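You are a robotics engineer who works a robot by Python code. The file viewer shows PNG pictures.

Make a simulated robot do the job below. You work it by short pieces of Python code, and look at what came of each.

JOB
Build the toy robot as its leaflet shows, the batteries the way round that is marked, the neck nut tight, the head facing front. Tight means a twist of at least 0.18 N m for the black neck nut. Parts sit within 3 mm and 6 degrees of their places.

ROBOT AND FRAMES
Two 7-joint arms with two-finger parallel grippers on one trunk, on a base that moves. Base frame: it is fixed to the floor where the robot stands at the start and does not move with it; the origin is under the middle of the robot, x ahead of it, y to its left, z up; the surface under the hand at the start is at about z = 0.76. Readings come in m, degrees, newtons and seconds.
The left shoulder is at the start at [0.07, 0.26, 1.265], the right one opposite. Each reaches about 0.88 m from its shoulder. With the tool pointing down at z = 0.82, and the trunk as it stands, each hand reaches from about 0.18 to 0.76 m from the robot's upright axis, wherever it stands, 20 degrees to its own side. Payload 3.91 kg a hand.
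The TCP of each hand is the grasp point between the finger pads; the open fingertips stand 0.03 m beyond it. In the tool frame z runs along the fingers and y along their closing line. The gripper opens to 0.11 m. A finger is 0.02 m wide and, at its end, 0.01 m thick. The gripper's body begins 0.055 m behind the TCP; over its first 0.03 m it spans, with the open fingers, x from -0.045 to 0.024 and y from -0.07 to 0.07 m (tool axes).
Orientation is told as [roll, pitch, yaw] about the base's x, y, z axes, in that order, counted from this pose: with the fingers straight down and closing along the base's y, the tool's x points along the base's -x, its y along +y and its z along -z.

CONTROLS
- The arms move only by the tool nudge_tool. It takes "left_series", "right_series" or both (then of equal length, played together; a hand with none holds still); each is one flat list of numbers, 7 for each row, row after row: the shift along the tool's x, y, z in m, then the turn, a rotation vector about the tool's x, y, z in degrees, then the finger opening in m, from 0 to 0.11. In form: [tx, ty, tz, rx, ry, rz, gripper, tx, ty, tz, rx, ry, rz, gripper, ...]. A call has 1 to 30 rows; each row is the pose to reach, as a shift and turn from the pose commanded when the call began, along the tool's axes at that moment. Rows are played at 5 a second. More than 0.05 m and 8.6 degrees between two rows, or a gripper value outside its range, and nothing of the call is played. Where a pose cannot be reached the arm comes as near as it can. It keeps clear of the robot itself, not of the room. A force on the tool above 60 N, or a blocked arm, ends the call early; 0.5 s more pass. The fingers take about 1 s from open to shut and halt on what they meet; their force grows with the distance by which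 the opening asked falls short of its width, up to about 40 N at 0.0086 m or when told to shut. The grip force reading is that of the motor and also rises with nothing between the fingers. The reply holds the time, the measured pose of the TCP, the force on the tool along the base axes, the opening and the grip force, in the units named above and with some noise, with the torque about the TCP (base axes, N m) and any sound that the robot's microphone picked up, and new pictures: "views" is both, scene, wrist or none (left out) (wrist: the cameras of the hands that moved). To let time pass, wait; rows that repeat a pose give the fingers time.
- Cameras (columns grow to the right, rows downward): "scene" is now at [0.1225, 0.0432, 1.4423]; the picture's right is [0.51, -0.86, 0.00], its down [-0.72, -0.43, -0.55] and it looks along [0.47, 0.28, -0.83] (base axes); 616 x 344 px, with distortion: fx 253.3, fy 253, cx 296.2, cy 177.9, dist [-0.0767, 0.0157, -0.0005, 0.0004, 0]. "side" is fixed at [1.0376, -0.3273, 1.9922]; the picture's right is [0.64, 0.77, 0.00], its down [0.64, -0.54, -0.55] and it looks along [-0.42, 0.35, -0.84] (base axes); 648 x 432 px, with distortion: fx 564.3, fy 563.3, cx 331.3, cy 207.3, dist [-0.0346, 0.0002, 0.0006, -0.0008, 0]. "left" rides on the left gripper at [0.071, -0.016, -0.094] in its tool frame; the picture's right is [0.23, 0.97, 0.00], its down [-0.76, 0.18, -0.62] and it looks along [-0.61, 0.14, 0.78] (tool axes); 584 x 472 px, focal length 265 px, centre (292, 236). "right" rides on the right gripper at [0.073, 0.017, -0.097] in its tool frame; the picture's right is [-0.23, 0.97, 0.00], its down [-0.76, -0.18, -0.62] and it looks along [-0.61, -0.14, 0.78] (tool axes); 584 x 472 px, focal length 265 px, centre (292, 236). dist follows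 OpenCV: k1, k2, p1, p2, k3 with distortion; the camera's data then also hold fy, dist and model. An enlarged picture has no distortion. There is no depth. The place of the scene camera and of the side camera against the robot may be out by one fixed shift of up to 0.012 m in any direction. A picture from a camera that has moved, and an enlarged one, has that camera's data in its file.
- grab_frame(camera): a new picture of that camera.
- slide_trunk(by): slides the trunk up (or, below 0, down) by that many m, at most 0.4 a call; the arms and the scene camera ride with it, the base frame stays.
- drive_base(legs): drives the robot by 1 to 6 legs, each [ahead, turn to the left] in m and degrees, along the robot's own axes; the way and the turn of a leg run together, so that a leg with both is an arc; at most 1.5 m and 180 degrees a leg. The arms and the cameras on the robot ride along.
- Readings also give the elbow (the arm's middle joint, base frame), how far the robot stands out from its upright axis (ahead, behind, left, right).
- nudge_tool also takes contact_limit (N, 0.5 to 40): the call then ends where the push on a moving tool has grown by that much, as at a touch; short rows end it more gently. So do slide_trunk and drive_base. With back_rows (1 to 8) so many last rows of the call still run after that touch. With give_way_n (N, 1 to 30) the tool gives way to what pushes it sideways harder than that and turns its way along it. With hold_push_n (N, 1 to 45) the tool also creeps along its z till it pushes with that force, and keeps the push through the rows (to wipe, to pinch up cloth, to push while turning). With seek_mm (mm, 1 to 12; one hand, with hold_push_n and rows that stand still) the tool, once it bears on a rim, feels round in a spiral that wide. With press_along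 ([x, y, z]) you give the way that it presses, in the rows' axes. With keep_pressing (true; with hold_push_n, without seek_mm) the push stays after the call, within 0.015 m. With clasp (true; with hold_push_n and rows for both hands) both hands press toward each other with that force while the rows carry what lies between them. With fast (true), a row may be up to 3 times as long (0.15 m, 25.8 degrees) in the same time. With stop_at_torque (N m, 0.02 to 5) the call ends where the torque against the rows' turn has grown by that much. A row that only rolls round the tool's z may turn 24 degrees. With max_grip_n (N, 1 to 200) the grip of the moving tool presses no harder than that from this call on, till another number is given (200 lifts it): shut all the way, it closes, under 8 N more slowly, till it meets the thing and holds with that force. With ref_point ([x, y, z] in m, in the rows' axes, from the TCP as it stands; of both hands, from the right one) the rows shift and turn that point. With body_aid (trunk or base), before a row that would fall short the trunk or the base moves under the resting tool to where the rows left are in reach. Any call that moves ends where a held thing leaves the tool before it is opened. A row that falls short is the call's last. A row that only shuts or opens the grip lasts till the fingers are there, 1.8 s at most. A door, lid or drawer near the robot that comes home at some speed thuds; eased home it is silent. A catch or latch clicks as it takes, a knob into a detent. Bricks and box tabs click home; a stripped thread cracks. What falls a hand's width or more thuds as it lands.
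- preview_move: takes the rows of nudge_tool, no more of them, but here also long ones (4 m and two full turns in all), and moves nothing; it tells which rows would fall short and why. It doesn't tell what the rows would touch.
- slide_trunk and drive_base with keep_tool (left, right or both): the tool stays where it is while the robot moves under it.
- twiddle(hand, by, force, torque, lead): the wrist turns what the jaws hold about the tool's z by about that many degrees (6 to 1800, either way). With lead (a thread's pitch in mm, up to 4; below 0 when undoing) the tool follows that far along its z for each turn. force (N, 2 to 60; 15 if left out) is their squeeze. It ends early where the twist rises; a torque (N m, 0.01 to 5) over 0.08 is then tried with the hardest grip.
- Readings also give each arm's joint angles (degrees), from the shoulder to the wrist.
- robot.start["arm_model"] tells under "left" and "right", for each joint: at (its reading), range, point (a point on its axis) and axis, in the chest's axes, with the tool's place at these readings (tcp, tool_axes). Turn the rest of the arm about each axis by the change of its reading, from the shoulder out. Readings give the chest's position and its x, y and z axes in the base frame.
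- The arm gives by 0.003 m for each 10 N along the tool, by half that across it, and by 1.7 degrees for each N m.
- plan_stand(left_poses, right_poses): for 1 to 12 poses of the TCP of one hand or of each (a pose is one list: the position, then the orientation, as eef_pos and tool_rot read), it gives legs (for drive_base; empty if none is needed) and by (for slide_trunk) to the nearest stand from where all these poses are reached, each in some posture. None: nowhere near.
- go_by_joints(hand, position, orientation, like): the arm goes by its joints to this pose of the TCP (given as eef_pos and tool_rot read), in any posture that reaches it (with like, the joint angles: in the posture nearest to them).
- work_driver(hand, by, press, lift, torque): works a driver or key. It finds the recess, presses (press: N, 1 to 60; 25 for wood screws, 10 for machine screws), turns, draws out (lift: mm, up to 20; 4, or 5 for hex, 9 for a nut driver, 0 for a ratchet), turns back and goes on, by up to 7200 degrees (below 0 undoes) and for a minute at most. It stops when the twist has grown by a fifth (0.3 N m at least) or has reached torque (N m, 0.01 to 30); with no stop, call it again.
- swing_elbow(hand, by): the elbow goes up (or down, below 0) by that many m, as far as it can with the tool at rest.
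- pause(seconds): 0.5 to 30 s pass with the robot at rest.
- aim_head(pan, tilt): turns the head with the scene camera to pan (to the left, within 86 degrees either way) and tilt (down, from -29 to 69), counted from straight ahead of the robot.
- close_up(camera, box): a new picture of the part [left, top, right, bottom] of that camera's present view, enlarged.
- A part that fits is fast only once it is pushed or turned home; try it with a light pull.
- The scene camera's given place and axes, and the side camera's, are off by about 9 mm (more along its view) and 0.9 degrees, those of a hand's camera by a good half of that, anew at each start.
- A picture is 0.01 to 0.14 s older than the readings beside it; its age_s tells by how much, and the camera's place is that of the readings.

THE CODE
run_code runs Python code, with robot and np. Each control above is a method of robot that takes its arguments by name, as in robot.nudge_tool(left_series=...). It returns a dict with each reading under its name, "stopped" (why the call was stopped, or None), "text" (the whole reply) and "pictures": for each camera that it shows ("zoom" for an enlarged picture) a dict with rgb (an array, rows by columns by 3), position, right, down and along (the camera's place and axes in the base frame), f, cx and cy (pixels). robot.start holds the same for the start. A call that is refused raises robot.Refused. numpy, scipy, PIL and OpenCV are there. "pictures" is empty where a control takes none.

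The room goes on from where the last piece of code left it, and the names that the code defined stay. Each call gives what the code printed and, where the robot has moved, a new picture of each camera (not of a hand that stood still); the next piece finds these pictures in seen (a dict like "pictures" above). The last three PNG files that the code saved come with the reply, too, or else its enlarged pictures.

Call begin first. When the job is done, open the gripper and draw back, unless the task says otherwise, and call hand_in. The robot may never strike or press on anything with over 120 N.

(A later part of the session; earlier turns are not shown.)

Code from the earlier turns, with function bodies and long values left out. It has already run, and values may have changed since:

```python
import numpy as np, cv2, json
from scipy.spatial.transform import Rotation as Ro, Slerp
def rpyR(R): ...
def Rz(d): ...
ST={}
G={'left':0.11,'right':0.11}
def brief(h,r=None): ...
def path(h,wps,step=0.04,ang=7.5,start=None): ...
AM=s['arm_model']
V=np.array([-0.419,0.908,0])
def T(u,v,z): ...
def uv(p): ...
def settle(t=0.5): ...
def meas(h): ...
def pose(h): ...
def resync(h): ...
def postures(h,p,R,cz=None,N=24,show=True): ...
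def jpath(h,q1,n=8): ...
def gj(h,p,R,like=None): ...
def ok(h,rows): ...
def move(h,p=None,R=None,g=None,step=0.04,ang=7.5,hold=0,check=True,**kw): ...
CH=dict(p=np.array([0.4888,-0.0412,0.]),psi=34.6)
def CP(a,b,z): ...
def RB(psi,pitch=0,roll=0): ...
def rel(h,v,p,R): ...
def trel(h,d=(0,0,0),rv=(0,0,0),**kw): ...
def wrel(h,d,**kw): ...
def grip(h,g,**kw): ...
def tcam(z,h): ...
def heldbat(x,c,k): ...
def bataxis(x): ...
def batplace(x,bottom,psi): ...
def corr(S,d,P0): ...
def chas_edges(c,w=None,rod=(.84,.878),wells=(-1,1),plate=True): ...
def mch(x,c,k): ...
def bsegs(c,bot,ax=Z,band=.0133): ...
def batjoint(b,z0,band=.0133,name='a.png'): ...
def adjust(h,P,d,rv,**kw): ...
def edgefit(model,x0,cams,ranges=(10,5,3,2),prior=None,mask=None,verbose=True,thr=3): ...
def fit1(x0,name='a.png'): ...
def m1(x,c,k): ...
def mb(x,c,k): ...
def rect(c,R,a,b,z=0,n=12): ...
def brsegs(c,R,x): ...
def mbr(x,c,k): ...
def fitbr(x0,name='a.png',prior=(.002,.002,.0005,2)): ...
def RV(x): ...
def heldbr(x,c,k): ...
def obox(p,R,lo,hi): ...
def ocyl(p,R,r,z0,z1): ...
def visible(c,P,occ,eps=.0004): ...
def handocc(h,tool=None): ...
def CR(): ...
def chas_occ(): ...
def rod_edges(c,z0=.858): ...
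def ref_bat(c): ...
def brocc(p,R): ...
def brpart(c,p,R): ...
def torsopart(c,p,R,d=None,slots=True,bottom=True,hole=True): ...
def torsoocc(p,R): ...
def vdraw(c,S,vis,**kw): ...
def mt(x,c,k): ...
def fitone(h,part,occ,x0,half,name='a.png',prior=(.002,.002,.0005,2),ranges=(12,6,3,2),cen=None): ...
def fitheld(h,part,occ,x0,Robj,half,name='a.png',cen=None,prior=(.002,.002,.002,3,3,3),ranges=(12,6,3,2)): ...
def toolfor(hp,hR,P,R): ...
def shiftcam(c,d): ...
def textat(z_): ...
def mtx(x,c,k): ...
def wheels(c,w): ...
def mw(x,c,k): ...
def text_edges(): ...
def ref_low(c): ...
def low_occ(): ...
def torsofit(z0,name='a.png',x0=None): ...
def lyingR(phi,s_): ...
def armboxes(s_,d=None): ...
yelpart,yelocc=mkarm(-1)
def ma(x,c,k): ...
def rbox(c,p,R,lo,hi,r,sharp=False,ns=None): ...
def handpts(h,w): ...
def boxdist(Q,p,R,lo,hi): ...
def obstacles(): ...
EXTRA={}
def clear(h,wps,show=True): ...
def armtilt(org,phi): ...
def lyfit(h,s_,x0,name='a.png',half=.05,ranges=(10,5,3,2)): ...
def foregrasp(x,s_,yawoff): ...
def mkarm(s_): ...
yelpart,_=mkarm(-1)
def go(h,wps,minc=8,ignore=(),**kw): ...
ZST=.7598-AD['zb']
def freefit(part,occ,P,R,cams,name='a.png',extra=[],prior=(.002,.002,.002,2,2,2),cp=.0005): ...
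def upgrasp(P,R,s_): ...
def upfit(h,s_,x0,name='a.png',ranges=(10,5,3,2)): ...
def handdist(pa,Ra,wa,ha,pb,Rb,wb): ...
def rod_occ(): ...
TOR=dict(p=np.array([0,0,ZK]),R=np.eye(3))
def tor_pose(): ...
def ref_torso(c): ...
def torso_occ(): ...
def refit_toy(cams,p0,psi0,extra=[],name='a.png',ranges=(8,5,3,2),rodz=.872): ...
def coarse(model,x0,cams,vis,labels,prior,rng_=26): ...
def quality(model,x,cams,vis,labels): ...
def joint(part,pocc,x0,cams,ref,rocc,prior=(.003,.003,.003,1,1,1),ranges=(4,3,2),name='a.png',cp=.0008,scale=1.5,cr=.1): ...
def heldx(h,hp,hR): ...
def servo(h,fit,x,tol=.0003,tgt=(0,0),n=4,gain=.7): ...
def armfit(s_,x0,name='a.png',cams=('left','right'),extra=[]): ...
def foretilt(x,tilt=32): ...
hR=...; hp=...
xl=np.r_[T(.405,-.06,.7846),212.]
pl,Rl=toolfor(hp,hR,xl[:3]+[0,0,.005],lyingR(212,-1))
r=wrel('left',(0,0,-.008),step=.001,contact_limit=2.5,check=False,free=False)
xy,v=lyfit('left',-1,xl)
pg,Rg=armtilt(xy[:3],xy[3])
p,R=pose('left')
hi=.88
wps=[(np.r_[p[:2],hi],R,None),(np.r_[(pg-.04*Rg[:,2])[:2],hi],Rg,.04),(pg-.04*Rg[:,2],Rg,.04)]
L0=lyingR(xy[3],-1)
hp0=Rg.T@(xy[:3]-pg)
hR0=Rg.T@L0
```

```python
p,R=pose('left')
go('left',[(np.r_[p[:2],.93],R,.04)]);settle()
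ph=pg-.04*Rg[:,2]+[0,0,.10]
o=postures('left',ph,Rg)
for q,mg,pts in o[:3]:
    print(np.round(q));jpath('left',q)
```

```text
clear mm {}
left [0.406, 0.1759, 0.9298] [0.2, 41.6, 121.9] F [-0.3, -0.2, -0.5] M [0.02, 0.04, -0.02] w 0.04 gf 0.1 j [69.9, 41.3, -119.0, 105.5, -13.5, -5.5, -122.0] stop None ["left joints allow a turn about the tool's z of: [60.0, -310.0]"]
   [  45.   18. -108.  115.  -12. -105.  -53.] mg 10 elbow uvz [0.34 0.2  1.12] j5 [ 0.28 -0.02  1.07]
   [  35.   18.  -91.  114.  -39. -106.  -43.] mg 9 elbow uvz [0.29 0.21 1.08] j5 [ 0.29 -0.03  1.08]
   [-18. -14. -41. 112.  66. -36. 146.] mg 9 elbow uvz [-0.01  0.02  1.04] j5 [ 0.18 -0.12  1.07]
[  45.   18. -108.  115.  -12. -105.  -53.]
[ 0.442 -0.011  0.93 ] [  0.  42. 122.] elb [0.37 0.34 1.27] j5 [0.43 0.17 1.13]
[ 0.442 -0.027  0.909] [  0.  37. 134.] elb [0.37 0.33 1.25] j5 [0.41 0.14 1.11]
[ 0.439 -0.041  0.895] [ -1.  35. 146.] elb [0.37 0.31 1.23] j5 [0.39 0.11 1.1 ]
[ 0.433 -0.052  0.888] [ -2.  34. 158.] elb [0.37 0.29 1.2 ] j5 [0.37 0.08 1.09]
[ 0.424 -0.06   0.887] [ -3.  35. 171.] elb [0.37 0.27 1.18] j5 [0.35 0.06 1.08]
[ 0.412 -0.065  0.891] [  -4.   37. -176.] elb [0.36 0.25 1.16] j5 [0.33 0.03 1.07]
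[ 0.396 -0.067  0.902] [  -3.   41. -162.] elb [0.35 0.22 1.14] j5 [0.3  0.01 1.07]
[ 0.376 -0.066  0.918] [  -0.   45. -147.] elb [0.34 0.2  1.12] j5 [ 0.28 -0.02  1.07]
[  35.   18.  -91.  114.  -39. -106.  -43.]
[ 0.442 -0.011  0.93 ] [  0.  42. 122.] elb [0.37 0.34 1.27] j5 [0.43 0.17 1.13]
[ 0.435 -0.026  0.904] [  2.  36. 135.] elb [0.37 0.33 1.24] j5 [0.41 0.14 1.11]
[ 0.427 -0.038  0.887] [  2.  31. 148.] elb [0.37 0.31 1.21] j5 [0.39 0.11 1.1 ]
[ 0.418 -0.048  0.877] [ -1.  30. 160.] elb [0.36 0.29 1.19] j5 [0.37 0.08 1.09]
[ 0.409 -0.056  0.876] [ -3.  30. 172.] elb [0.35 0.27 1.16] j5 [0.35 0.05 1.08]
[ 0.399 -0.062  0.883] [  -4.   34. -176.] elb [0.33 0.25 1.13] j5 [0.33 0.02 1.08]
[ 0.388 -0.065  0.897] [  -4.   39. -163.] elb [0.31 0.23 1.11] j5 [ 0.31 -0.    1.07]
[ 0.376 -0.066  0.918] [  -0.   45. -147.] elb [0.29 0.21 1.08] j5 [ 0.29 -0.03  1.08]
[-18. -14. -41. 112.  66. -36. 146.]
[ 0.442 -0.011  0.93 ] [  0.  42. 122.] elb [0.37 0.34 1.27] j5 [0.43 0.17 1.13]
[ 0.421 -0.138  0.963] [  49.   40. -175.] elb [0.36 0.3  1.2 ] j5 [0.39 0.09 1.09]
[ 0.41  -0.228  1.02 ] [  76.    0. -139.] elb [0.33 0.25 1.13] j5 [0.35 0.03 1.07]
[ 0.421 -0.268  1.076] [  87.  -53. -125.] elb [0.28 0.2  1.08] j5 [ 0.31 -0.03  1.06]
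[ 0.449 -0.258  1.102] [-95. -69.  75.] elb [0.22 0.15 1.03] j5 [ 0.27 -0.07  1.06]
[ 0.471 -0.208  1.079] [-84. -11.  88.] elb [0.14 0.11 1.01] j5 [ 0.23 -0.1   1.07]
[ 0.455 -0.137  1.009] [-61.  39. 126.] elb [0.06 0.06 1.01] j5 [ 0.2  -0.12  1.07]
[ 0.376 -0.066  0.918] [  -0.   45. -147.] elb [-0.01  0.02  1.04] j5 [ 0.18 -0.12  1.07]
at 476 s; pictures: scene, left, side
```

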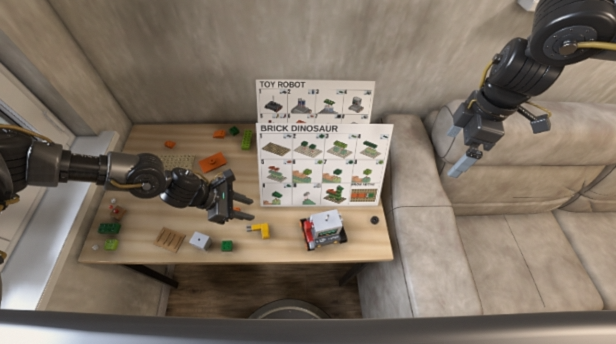

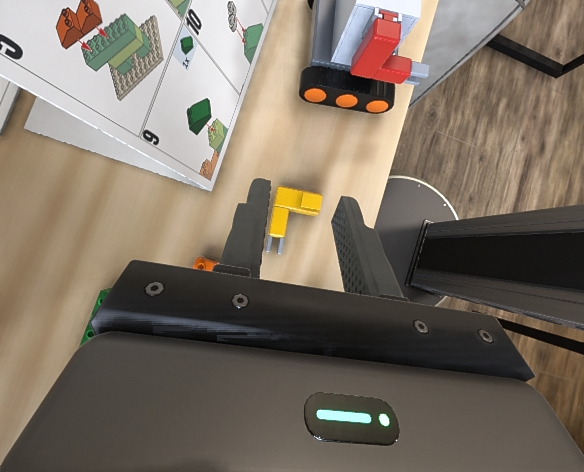

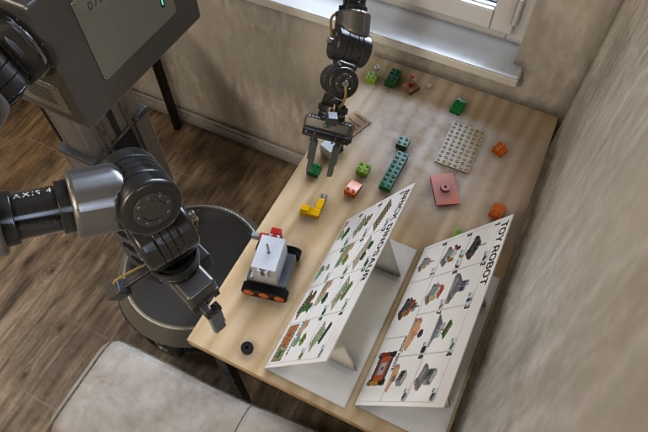

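```python
ph=pg-.04*Rg[:,2]+[0,0,.08]
gj('left',ph,Rg,like=[45,15,-112,108,-15,-100,-45])
go('left',[(pg-.045*Rg[:,2],Rg,.04)]);settle()
xy,v=lyfit('left',-1,xy)
```

```text
left [0.3699, 0.0975, 0.8982] [0.1, 44.9, -147.7] F [-0.7, -0.3, 0.6] M [-0.01, 0.01, 0.03] w 0.04 gf 0.1 j [44.6, 17.0, -109.2, 111.4, -16.2, -102.1, -48.4] stop None []
clear mm {}
left [0.3685, 0.0965, 0.8209] [0.2, 45.1, -147.0] F [-0.3, 0.1, 0.8] M [0.02, 0.02, -0.02] w 0.04 gf 0.0 j [45.9, 10.6, -121.1, 96.3, -16.6, -92.8, -35.3] stop None ["left joints allow a turn about the tool's z of: [190.0, -280.0]"]
fit [  0.3958   0.1148   0.7844 211.2983] med px 0.45 n 192
 in tool [-0.0019 -0.0002  0.0494] yaw diff -1.51
at 481 s; pictures: scene, left, side, a.png
```

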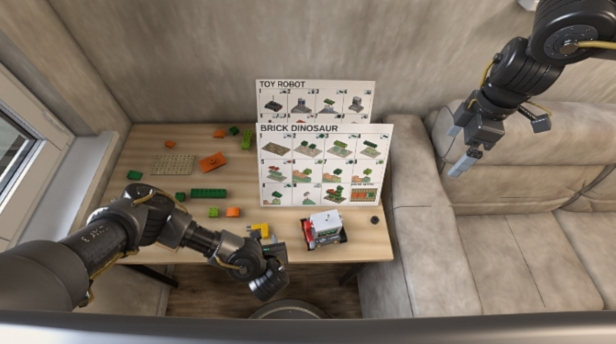

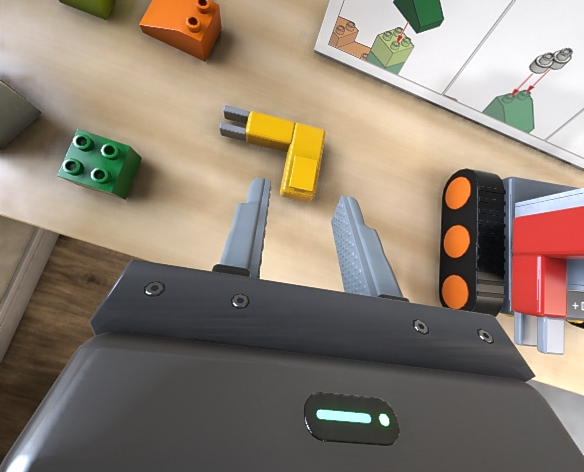

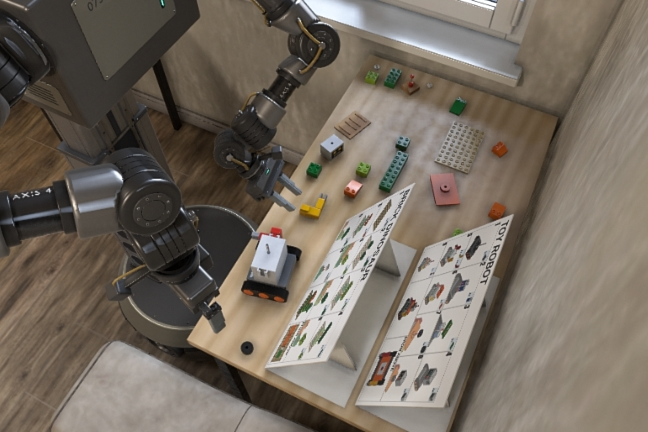

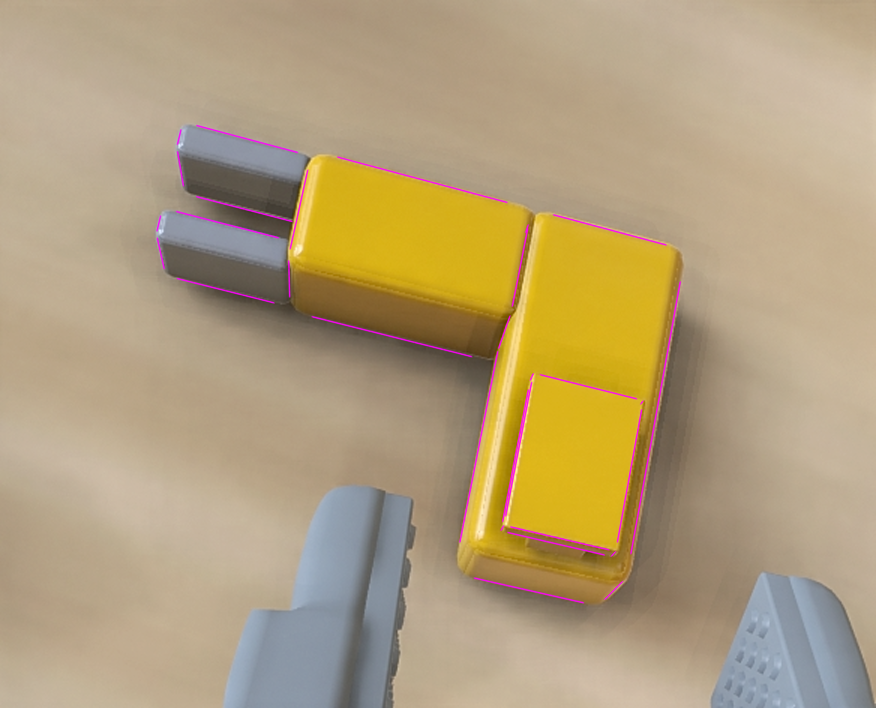

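```python
pg,Rg=armtilt(xy[:3],xy[3]);pg[2]+=xy[2]-.7846
p1,R1=rel('left',v,pg,Rg)
move('left',p1-.015*R1[:,2],R1);settle()
xy,v=lyfit('left',-1,xy)
pg,Rg=armtilt(xy[:3],xy[3]);pg[2]+=xy[2]-.7846
p1,R1=rel('left',v,pg,Rg)
r=move('left',p1,R1,step=.004,contact_limit=3);settle()
xy,v=lyfit('left',-1,xy)
```

```text
left [0.3831, 0.108, 0.8016] [0.0, 45.0, -148.6] F [-0.3, 0.1, -0.1] M [0.02, 0.04, 0.01] w 0.04 gf 0.1 j [48.1, 9.2, -125.0, 91.3, -16.2, -86.7, -33.2] stop None ["left joints allow a turn about the tool's z of: [220.0, -350.0]"]
fit [  0.3949   0.1144   0.7848 211.2834] med px 0.42 n 188
 in tool [-0.0025  0.0004  0.021 ] yaw diff 0.0
left [0.3923, 0.1119, 0.7906] [0.1, 45.1, -148.6] F [0.6, -0.2, 0.7] M [0.01, -0.03, -0.04] w 0.04 gf 0.1 j [48.4, 8.1, -126.4, 87.9, -15.6, -83.8, -32.4] stop None ["left joints allow a turn about the tool's z of: [210.0, -350.0]"]
fit [  0.3954   0.1148   0.7853 211.3436] med px 0.44 n 183
 in tool [-0.0004 -0.0004  0.0064] yaw diff 0.01
at 484 s; pictures: scene, left, side, a.png
```

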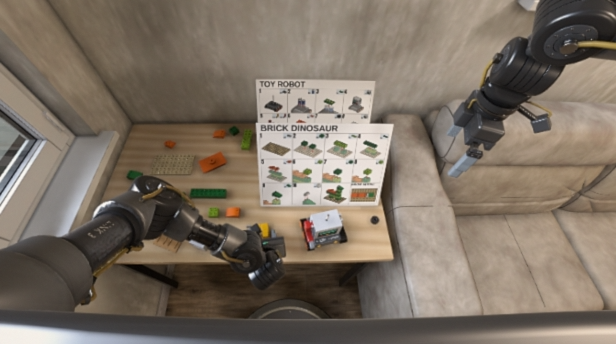

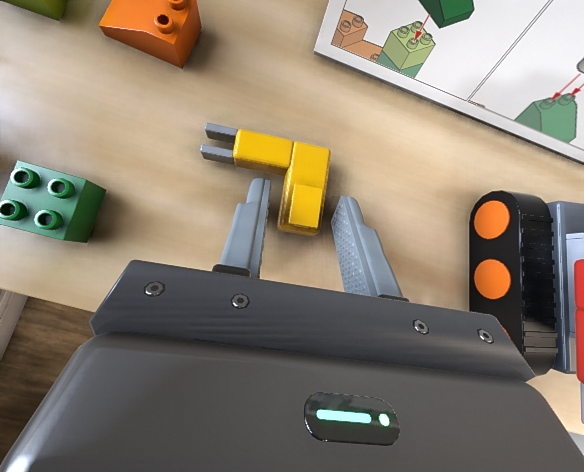

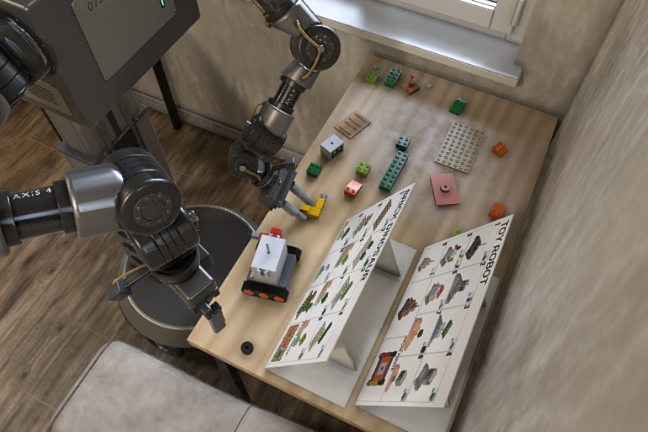

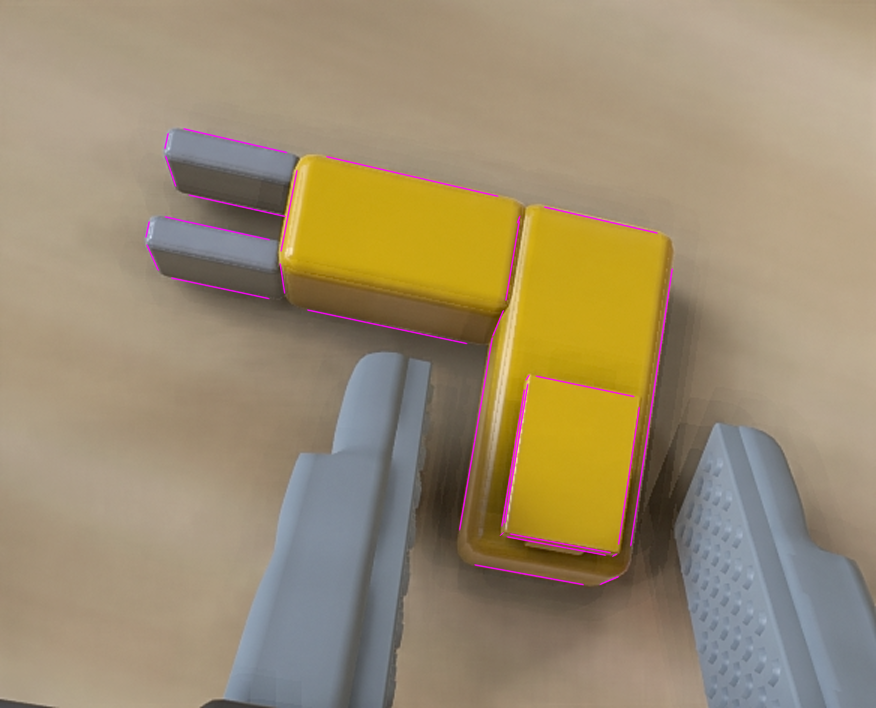

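```python
pt,Rt=v['tool'];hp0=Rt.T@(xy[:3]-pt);hR0=Rt.T@lyingR(xy[3],-1)
grip('left',0,max_grip_n=30);settle()
wrel('left',(0,0,.03),step=.01);settle()
hp,hR=fitheld('left',yelpart,yelocc,np.r_[hp0,0,0,0],hR0,.05,cen=hp0+hR0@np.array([-.02,-.01,-.026]))
print(hp0,hp)
ps,Rs=toolfor(hp,hR,T(.42,-.055,ZST+.006),CR());print(ps,rpyR(Rs))
p,R=pose('left')
wps=[(np.r_[p[:2],.875],R,None),(np.r_[ps[:2],.875],RB(-105,0),None),(np.r_[ps[:2],.86],Rs,None),(ps,Rs,None)]
clear('left',wps);print(ok('left',path('left',wps)))
```

```text
left [0.392, 0.1115, 0.7903] [0.0, 45.1, -148.6] F [-0.14, -0.16, 0.04] M [0.02, 0.01, -0.02] w 0.023 gf 28.1 j [48.3, 8.1, -126.3, 87.8, -15.6, -83.8, -32.5] stop None ["left joints allow a turn about the tool's z of: [210.0, -350.0]"]
left [0.3926, 0.1123, 0.8198] [0.0, 45.1, -148.6] F [0.2, 0.1, -1.4] M [-0.02, -0.03, -0.03] w 0.023 gf 27.6 j [48.6, 11.3, -121.1, 94.4, -18.2, -87.8, -35.1] stop None ["left joints allow a turn about the tool's z of: [220.0, -360.0]"]
fit [-0.0001 -0.      0.0073  0.1517  0.4997  0.038 ] med px 0.32 n 166
[-0.0004 -0.0004  0.0064] [-0.0001 -0.      0.0073]
[0.4013 0.1303 0.8205] [  0.1498 -45.4724 -53.6931]
clear mm {'green': 25}
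PREVIEW left hand would fall short: row 17, 18, 19, 20, 21, 22 (row 17: the arm would meet the robot's body; short by 0.002 m and 6.0 degrees; another posture of the arm reaches the last pose; with body_aid the robot looks for a place from which the rows are in reach)
False
at 488 s; pictures: scene, left, side, a.png
```

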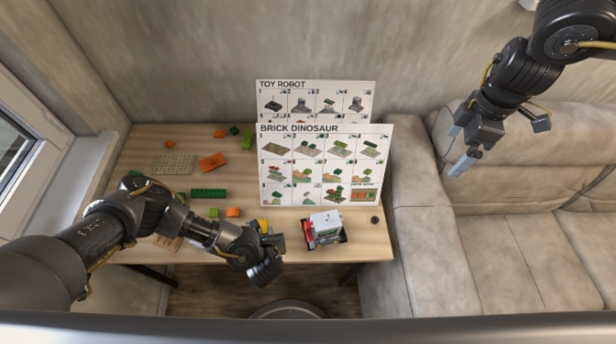

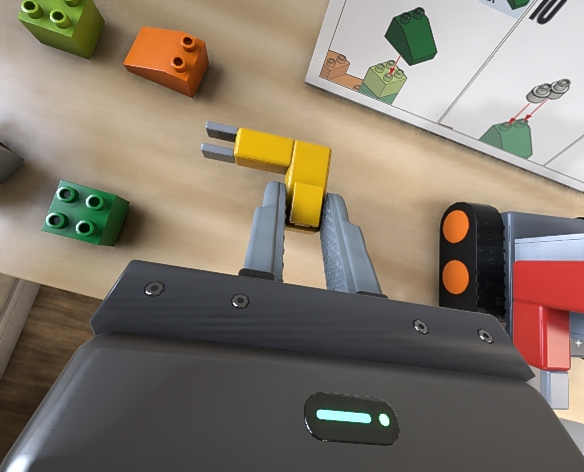

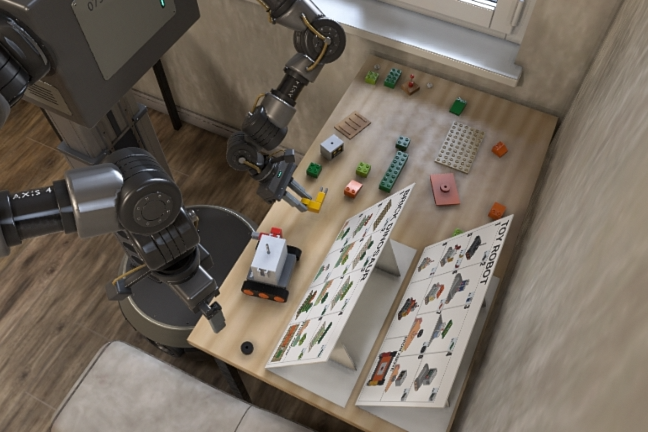

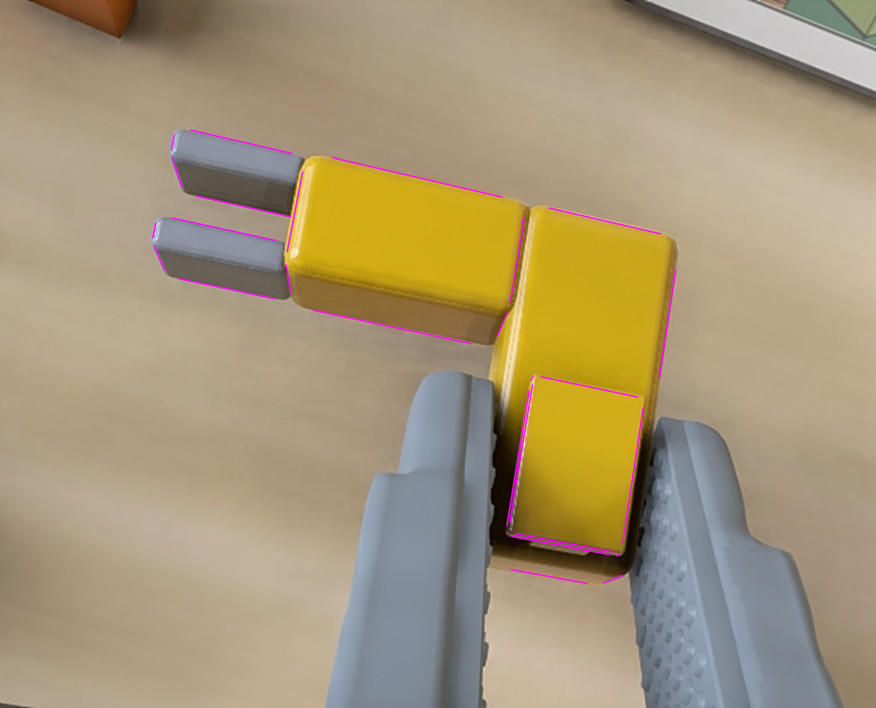

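```python
p,R=pose('left')
for nm,wps in {'direct':[(np.r_[p[:2],.875],R,None),(np.r_[ps[:2],.875],Rs,None),(ps,Rs,None)],
 'pitchfirst':[(np.r_[p[:2],.875],R,None),(np.r_[ps[:2],.875],RB(-148,0),None),(np.r_[ps[:2],.875],RB(-54,0),None),(np.r_[ps[:2],.86],Rs,None),(ps,Rs,None)],
 'higher':[(np.r_[p[:2],.92],R,None),(np.r_[ps[:2],.92]+.05*V,RB(-105,0),None),(np.r_[ps[:2],.92]+.05*V,Rs,None),(ps,Rs,None)]}.items():
    print(nm,ok('left',path('left',wps)))
o=postures('left',np.r_[ps[:2],.89],Rs)
```

```text
direct True
PREVIEW left hand would fall short: row 24, 25, 26, 27, 28, 29 (row 24: the arm would meet the robot's body; short by 0.001 m and 3.0 degrees; another posture of the arm reaches the last pose; with body_aid the robot looks for a place from which the rows are in reach)
pitchfirst False
PREVIEW left hand would fall short: row 18, 19, 20, 21, 22, 23, 24, 25 (row 18: the arm would meet the robot's body; short by 0.0 m and 3.0 degrees; another posture of the arm reaches the last pose; with body_aid the robot looks for a place from which the rows are in reach)
higher False
   [ 44.  40. -89. 102. -22. -13.  46.] mg 42 elbow uvz [0.3  0.34 1.17] j5 [0.39 0.15 1.07]
   [ 21.  34. -49. 100. -48. -19.  33.] mg 36 elbow uvz [0.22 0.31 1.09] j5 [0.39 0.15 1.06]
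   [ 76. -18. 147.  96.  78. -34.  96.] mg 0 elbow uvz [0.43 0.01 1.27] j5 [0.42 0.13 1.07]
at 488 s; pictures: scene, side
```

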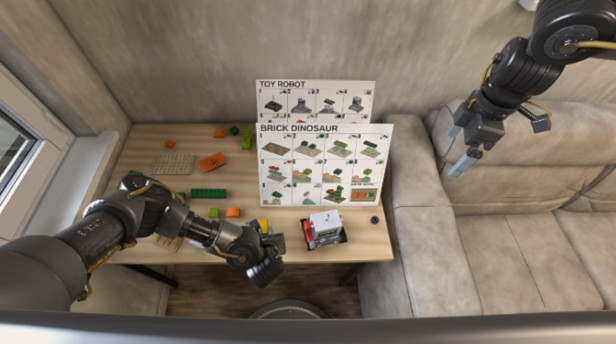

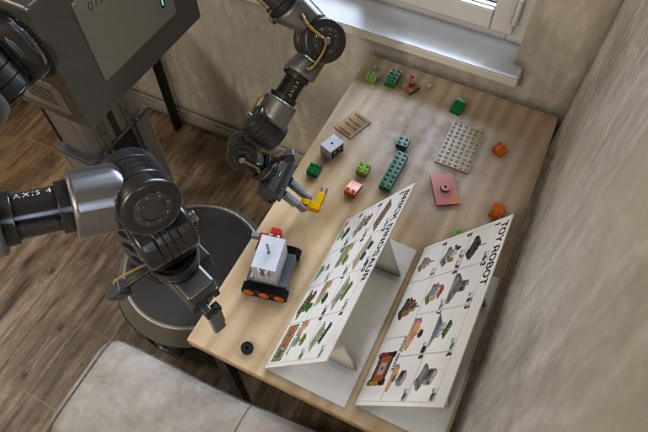

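```python
wps=[(np.r_[p[:2],.875],R,None),(np.r_[ps[:2],.875],Rs,None),(ps+[0,0,.004],Rs,None)]
go('left',wps);settle()
hp,hR=fitheld('left',yelpart,yelocc,np.r_[hp,0,0,0],hR,.05,cen=hp+hR@np.array([-.02,-.01,-.026]))
pt,Rt=meas('left');print(uv(pt+Rt@hp),ZST,np.degrees(Ro.from_matrix(CR().T@Rt@hR).as_rotvec()))
```

```text
clear mm {'green': 29}
left [0.4007, 0.1283, 0.823] [0.1, -45.3, -53.7] F [0.5, -0.8, 0.6] M [-0.03, -0.04, 0.01] w 0.0229 gf 27.8 j [9.1, 19.9, -26.6, 84.6, -57.8, -23.6, 9.3] stop None ["left joints allow a turn about the tool's z of: [230.0, -180.0]"]
fit [ 0.0001  0.0002  0.0071  0.194  -0.0108  0.2624] med px 0.27 n 173
[ 0.4187 -0.0563  0.8183] 0.809360239881739 [ 0.1621 -0.0155 -0.3648]
at 494 s; pictures: scene, left, side, a.png
```

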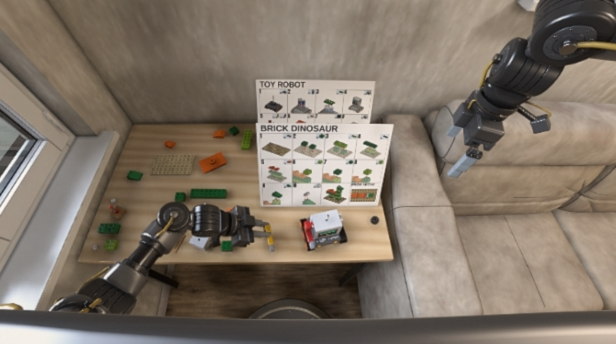

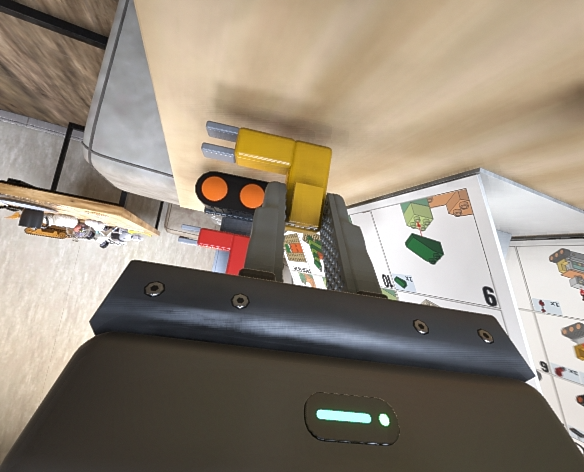

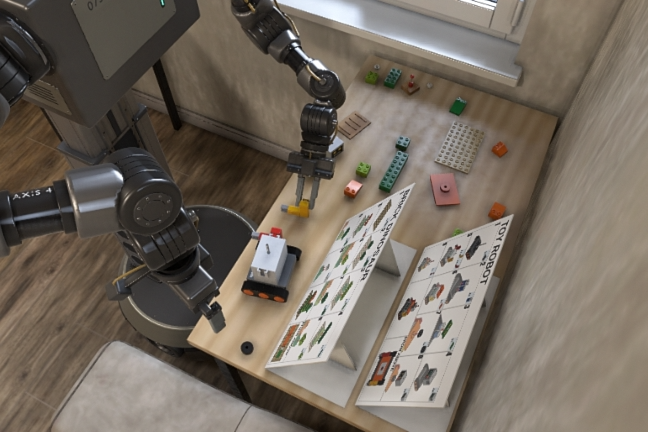

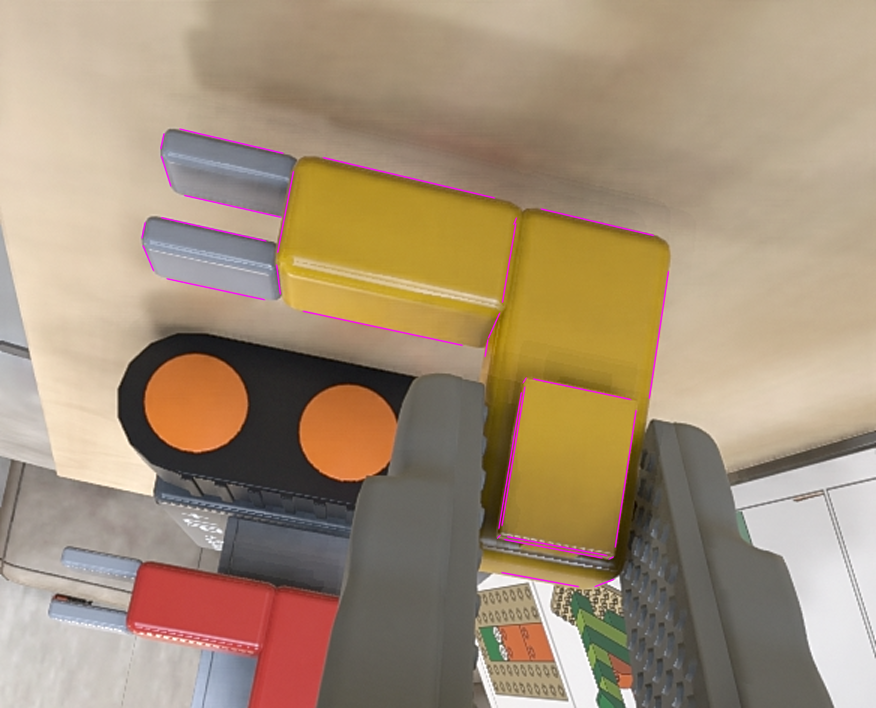

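```python
p,R=pose('left');clear('left',[(p-[0,0,.012],R,None)])
wrel('left',(0,0,-.005),step=.005)
r=wrel('left',(0,0,-.008),step=.001,contact_limit=2.5,check=False);settle();brief('left')
pt,Rt=meas('left');Pst=pt+Rt@hp;print(uv(Pst))
```

```text
clear mm {'green': 17, 'table': 24}
left [0.4024, 0.1285, 0.8197] [0.2, -45.2, -53.8] F [-1.0, -0.5, -0.2] M [0.03, -0.01, -0.01] w 0.0229 gf 26.7 j [9.1, 19.8, -26.8, 83.8, -57.4, -23.2, 8.4] stop None ["left joints allow a turn about the tool's z of: [230.0, -180.0]"]
left [0.402, 0.1297, 0.8156] [0.1, -45.4, -53.8] F [0.8, 0.0, 0.3] M [-0.02, 0.0, 0.04] w 0.0229 gf 27.6 j [9.2, 19.6, -26.9, 82.6, -56.9, -22.6, 7.6] stop stopped in row 6 (left hand): the force on the tool changed by as much as was asked; the commanded pose now lies on the row's line, as far along as the tool got ["left joints allow a turn about the tool's z of: [240.0, -190.0]", "stopped in row 6 (left hand): the force on the tool changed by as much as was asked; the commanded pose now lies on the row's line, as far along as the tool got"]
left [0.4018, 0.1297, 0.8156] [0.1, -45.4, -53.8] F [-0.43, -0.15, 0.59] M [-0.03, -0.02, 0.01] w 0.0229 gf 27.5 j [9.2, 19.6, -26.9, 82.6, -56.9, -22.6, 7.6] stop None []
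[ 0.4204 -0.0555  0.8105]
at 496 s; pictures: scene, left, side
```

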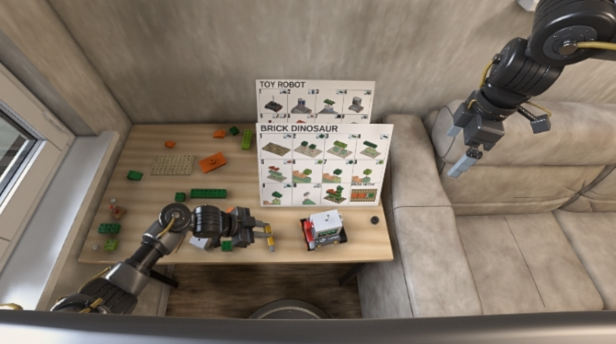

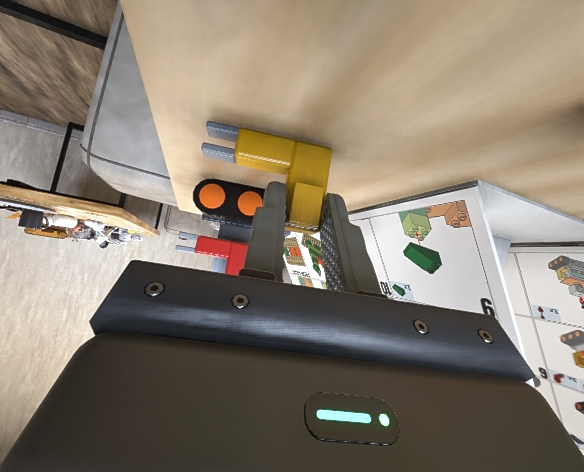

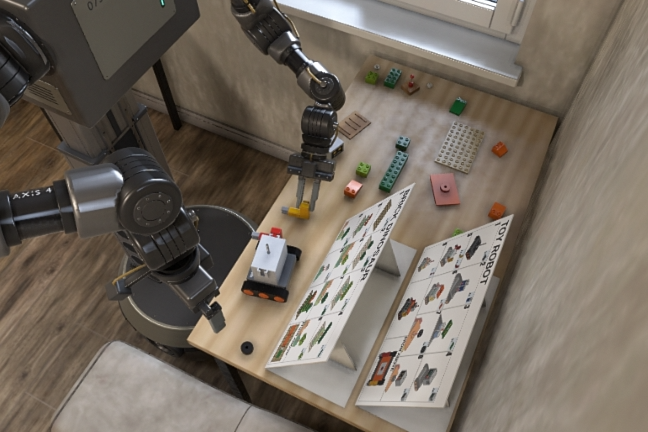

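```python
grip('left',.042);settle()
trel('left',(0,0,-.035),step=.01);settle()
xs,v=upfit('left',-1,np.r_[Pst[:2],ZST,CH['psi']])
Pa=xs[:3].copy();Ra=Rz(xs[3])
pu,Ru=upgrasp(Pa,Ra,-1);print(pu,uv(pu),rpyR(Ru))
print(ST['right_joint angles'],AM['right']['range'])
print('grasp');o=postures('right',pu,Ru)
print('grasp+');o=postures('right',pu+[0,0,.12],Ru)
pi_,Ri_=upgrasp(CP(TOR['p'][0],TOR['p'][1]-.04265,.8685),CR(),-1);print('insert');o=postures('right',pi_,Ri_)
```

```text
left [0.4019, 0.1297, 0.8155] [0.1, -45.4, -53.8] F [0.1, 0.21, 0.19] M [-0.01, 0.01, 0.0] w 0.0418 gf 0.1 j [9.3, 19.6, -26.9, 82.6, -56.9, -22.6, 7.6] stop None ["left joints allow a turn about the tool's z of: [240.0, -190.0]"]
left [0.3869, 0.1498, 0.8401] [0.2, -45.3, -53.8] F [0.0, 1.4, 0.5] M [0.0, 0.0, 0.0] w 0.0418 gf 0.2 j [8.1, 23.4, -24.8, 89.3, -60.9, -22.4, 13.0] stop None ["left joints allow a turn about the tool's z of: [210.0, -170.0]"]
fit [ 0.4057  0.1247  0.8099 35.4569] med px 0.52 n 186
 in tool [-0.0002  0.0003  0.0436] yaw diff 89.27
[0.417  0.1089 0.8219] [ 0.4242 -0.0759  0.8219] [  0.       0.     -54.5431]
[118.3, 48.2, -121.1, 115.8, -73.9, 12.7, 82.0] [[-66.0, 170.0], [-23.0, 147.0], [-147.0, 147.0], [2.0, 144.0], [-84.0, 84.0], [-115.0, 115.0], [-172.0, 172.0]]
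grasp
   [  47.  -12.  -80.   49.  -71.  -43. -143.] mg 11 elbow uvz [ 0.34 -0.29  1.14] j5 [ 0.46 -0.11  1.07]
   [ 17. -15. -40.  66. -11. -89. 130.] mg 8 elbow uvz [ 0.2  -0.28  1.05] j5 [ 0.38 -0.14  1.01]
   [  59.  -15. -111.   54.  -63.  -17. -122.] mg 8 elbow uvz [ 0.37 -0.28  1.2 ] j5 [ 0.44 -0.08  1.09]
   [ 16. -17. -44.  65.  25. -88.  99.] mg 6 elbow uvz [ 0.19 -0.27  1.05] j5 [ 0.35 -0.1   1.01]
grasp+
   [  79.  -14. -115.   79.  -67.   -7.  -99.] mg 9 elbow uvz [ 0.42 -0.29  1.3 ] j5 [ 0.43 -0.08  1.21]
   [  16.  -18.  -35.   86.  -15. -111.  130.] mg 4 elbow uvz [ 0.19 -0.26  1.05] j5 [ 0.38 -0.13  1.1 ]
   [  21.  -13.  -51.   86.   25. -111.  106.] mg 4 elbow uvz [ 0.22 -0.29  1.06] j5 [ 0.36 -0.11  1.1 ]
insert
   [  72.   21. -115.   94.  -60.  -19. -121.] mg 24 elbow uvz [ 0.4  -0.51  1.26] j5 [ 0.46 -0.32  1.14]
   [   7.   -1.  -15.   99.    2. -106.   90.] mg 9 elbow uvz [ 0.14 -0.38  1.02] j5 [ 0.36 -0.33  1.05]
   [   7.   -9.   -0.   98.  -31. -107.  107.] mg 8 elbow uvz [ 0.14 -0.34  1.02] j5 [ 0.37 -0.35  1.05]
   [  10.    5.  -30.   98.   34. -107.   73.] mg 8 elbow uvz [ 0.16 -0.41  1.02] j5 [ 0.36 -0.3   1.05]
at 500 s; pictures: scene, left, side, a.png
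```

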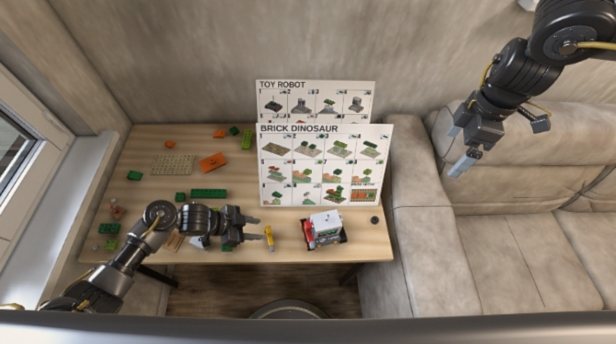

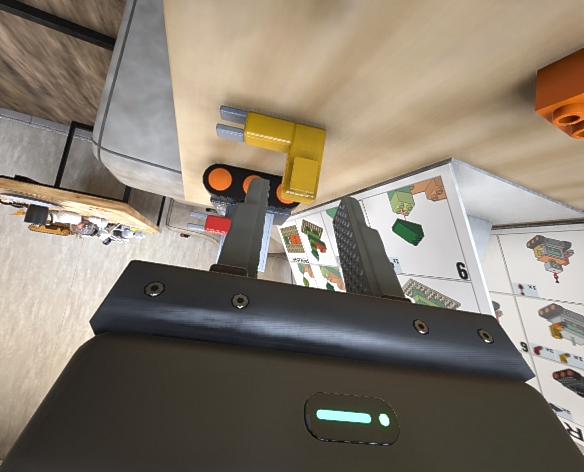

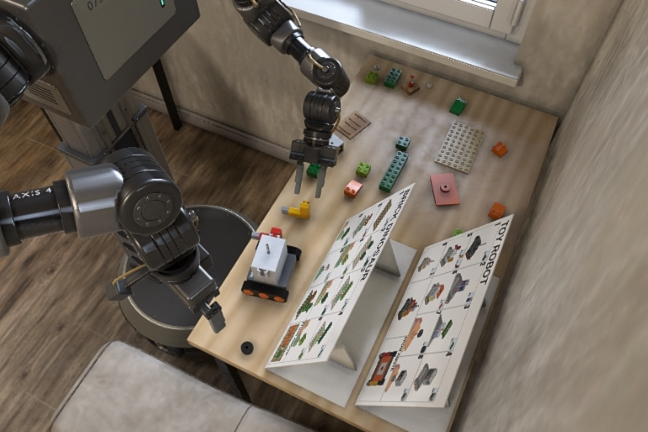

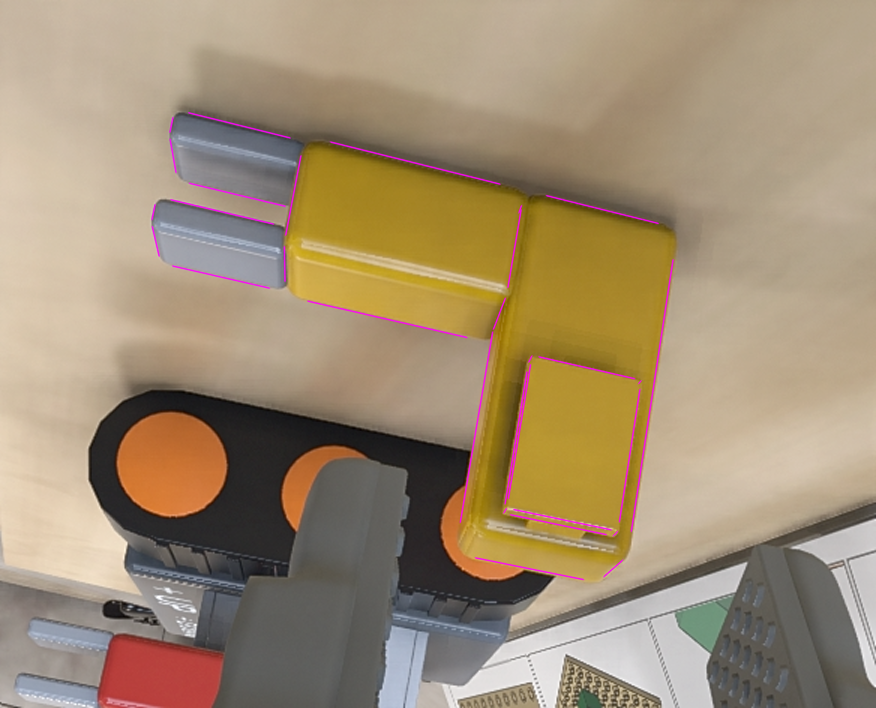

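```python
p,R=pose('left')
go('left',[(p+[0,0,.04],R,None),(T(.42,.12,.95),R,None)]);settle()
EXTRA['yel']=(Pa.copy(),Ra.copy(),(-.062,-.025,-.05),(.012,0,.002))
wps=[(T(.43,-.42,1.10),RB(180,0),.042),(T(.42,-.35,1.05),RB(260,0),.042)]
clear('right',wps);print(ok('right',path('right',wps)))
```

```text
clear mm {}
  ! off left [-0.0038  0.0032  0.0016] [-0.0199 -0.0579  0.0354]
left [0.3273, 0.2881, 0.9516] [0.2, -45.4, -53.8] F [-0.4, 0.3, -0.3] M [-0.01, 0.03, 0.04] w 0.0418 gf 0.1 j [9.3, 47.2, -18.2, 105.2, -69.2, -4.4, 30.2] stop None ["left joints allow a turn about the tool's z of: [210.0, -140.0]"]
clear mm {}
True
at 502 s; pictures: scene, left, side
```

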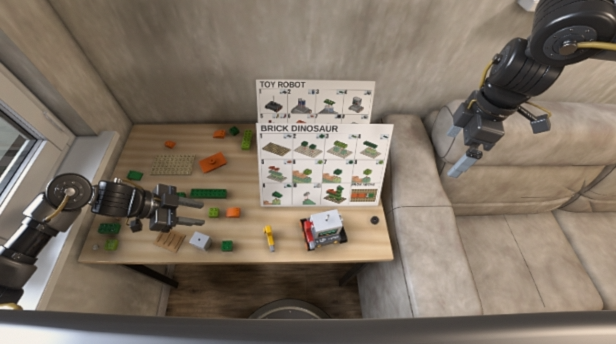

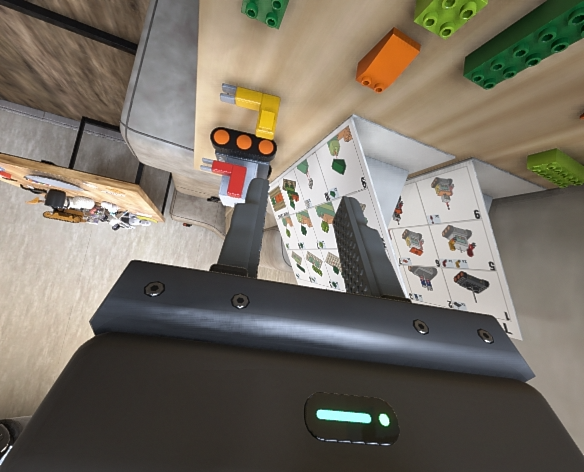

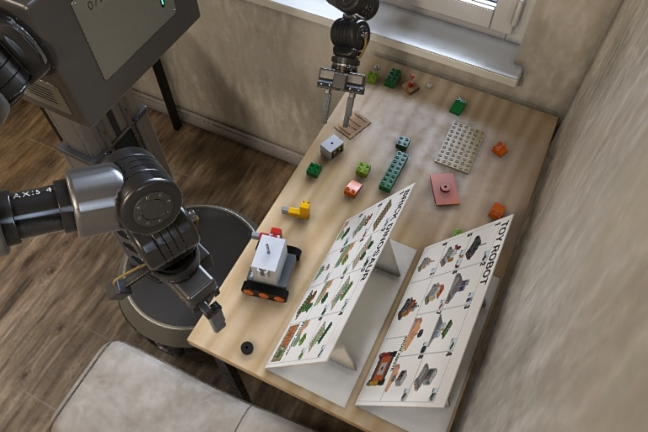

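```python
resync('left')
go('right',wps);settle()
wps=[(T(.42,-.25,1.0),Ru,.042),(pu+[0,0,.15],Ru,.042),(pu+[0,0,.04],Ru,.042)]
clear('right',wps);print(ok('right',path('right',wps+[(pu,Ru,None)])))
```

```text
clear mm {}
right [0.5303, -0.1404, 1.0521] [0.1, -0.2, -99.9] F [-0.4, 0.0, 0.0] M [-0.02, -0.02, -0.01] w 0.042 gf 0.1 j [100.9, 25.9, -124.6, 121.1, -59.4, -6.0, -56.8] stop None ["right joints allow a turn about the tool's z of: [230.0, -110.0]"]
clear mm {'yel': 20}
True
at 508 s; pictures: scene, right, side
```

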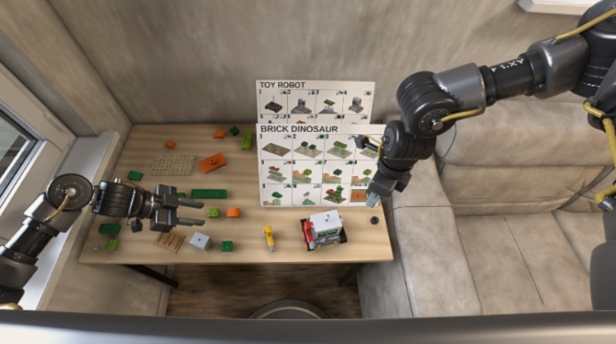

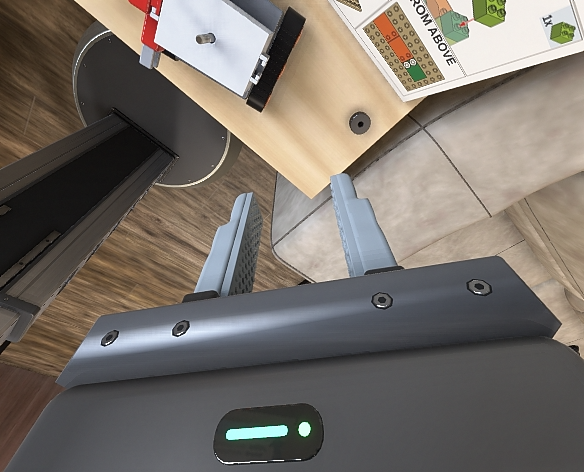

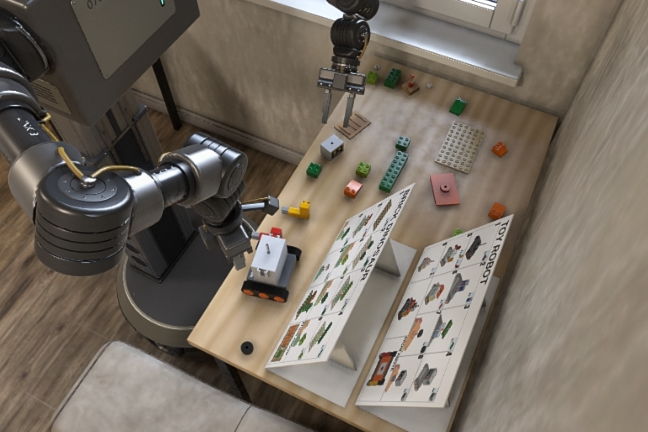

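```python
go('right',wps);settle()
xs,v=upfit('right',-1,xs)
print(uv(ST['right_elbow']) if 'right_elbow' in ST else [k for k in ST])
```

```text
clear mm {'yel': 20}
right [0.4161, 0.1095, 0.8626] [-0.1, 0.0, -54.5] F [-0.4, 0.0, -0.6] M [-0.01, -0.01, -0.01] w 0.042 gf 0.0 j [68.2, -15.6, -118.0, 64.8, -61.5, -10.1, -109.7] stop None ["right joints allow a turn about the tool's z of: [310.0, -80.0]"]
fit [ 0.4054  0.1254  0.8103 36.3088] med px 0.34 n 185
 in tool [0.0192 0.0002 0.052 ] yaw diff 90.79
[ 0.3933 -0.2765  1.2426]
at 512 s; pictures: scene, right, side, a.png
```

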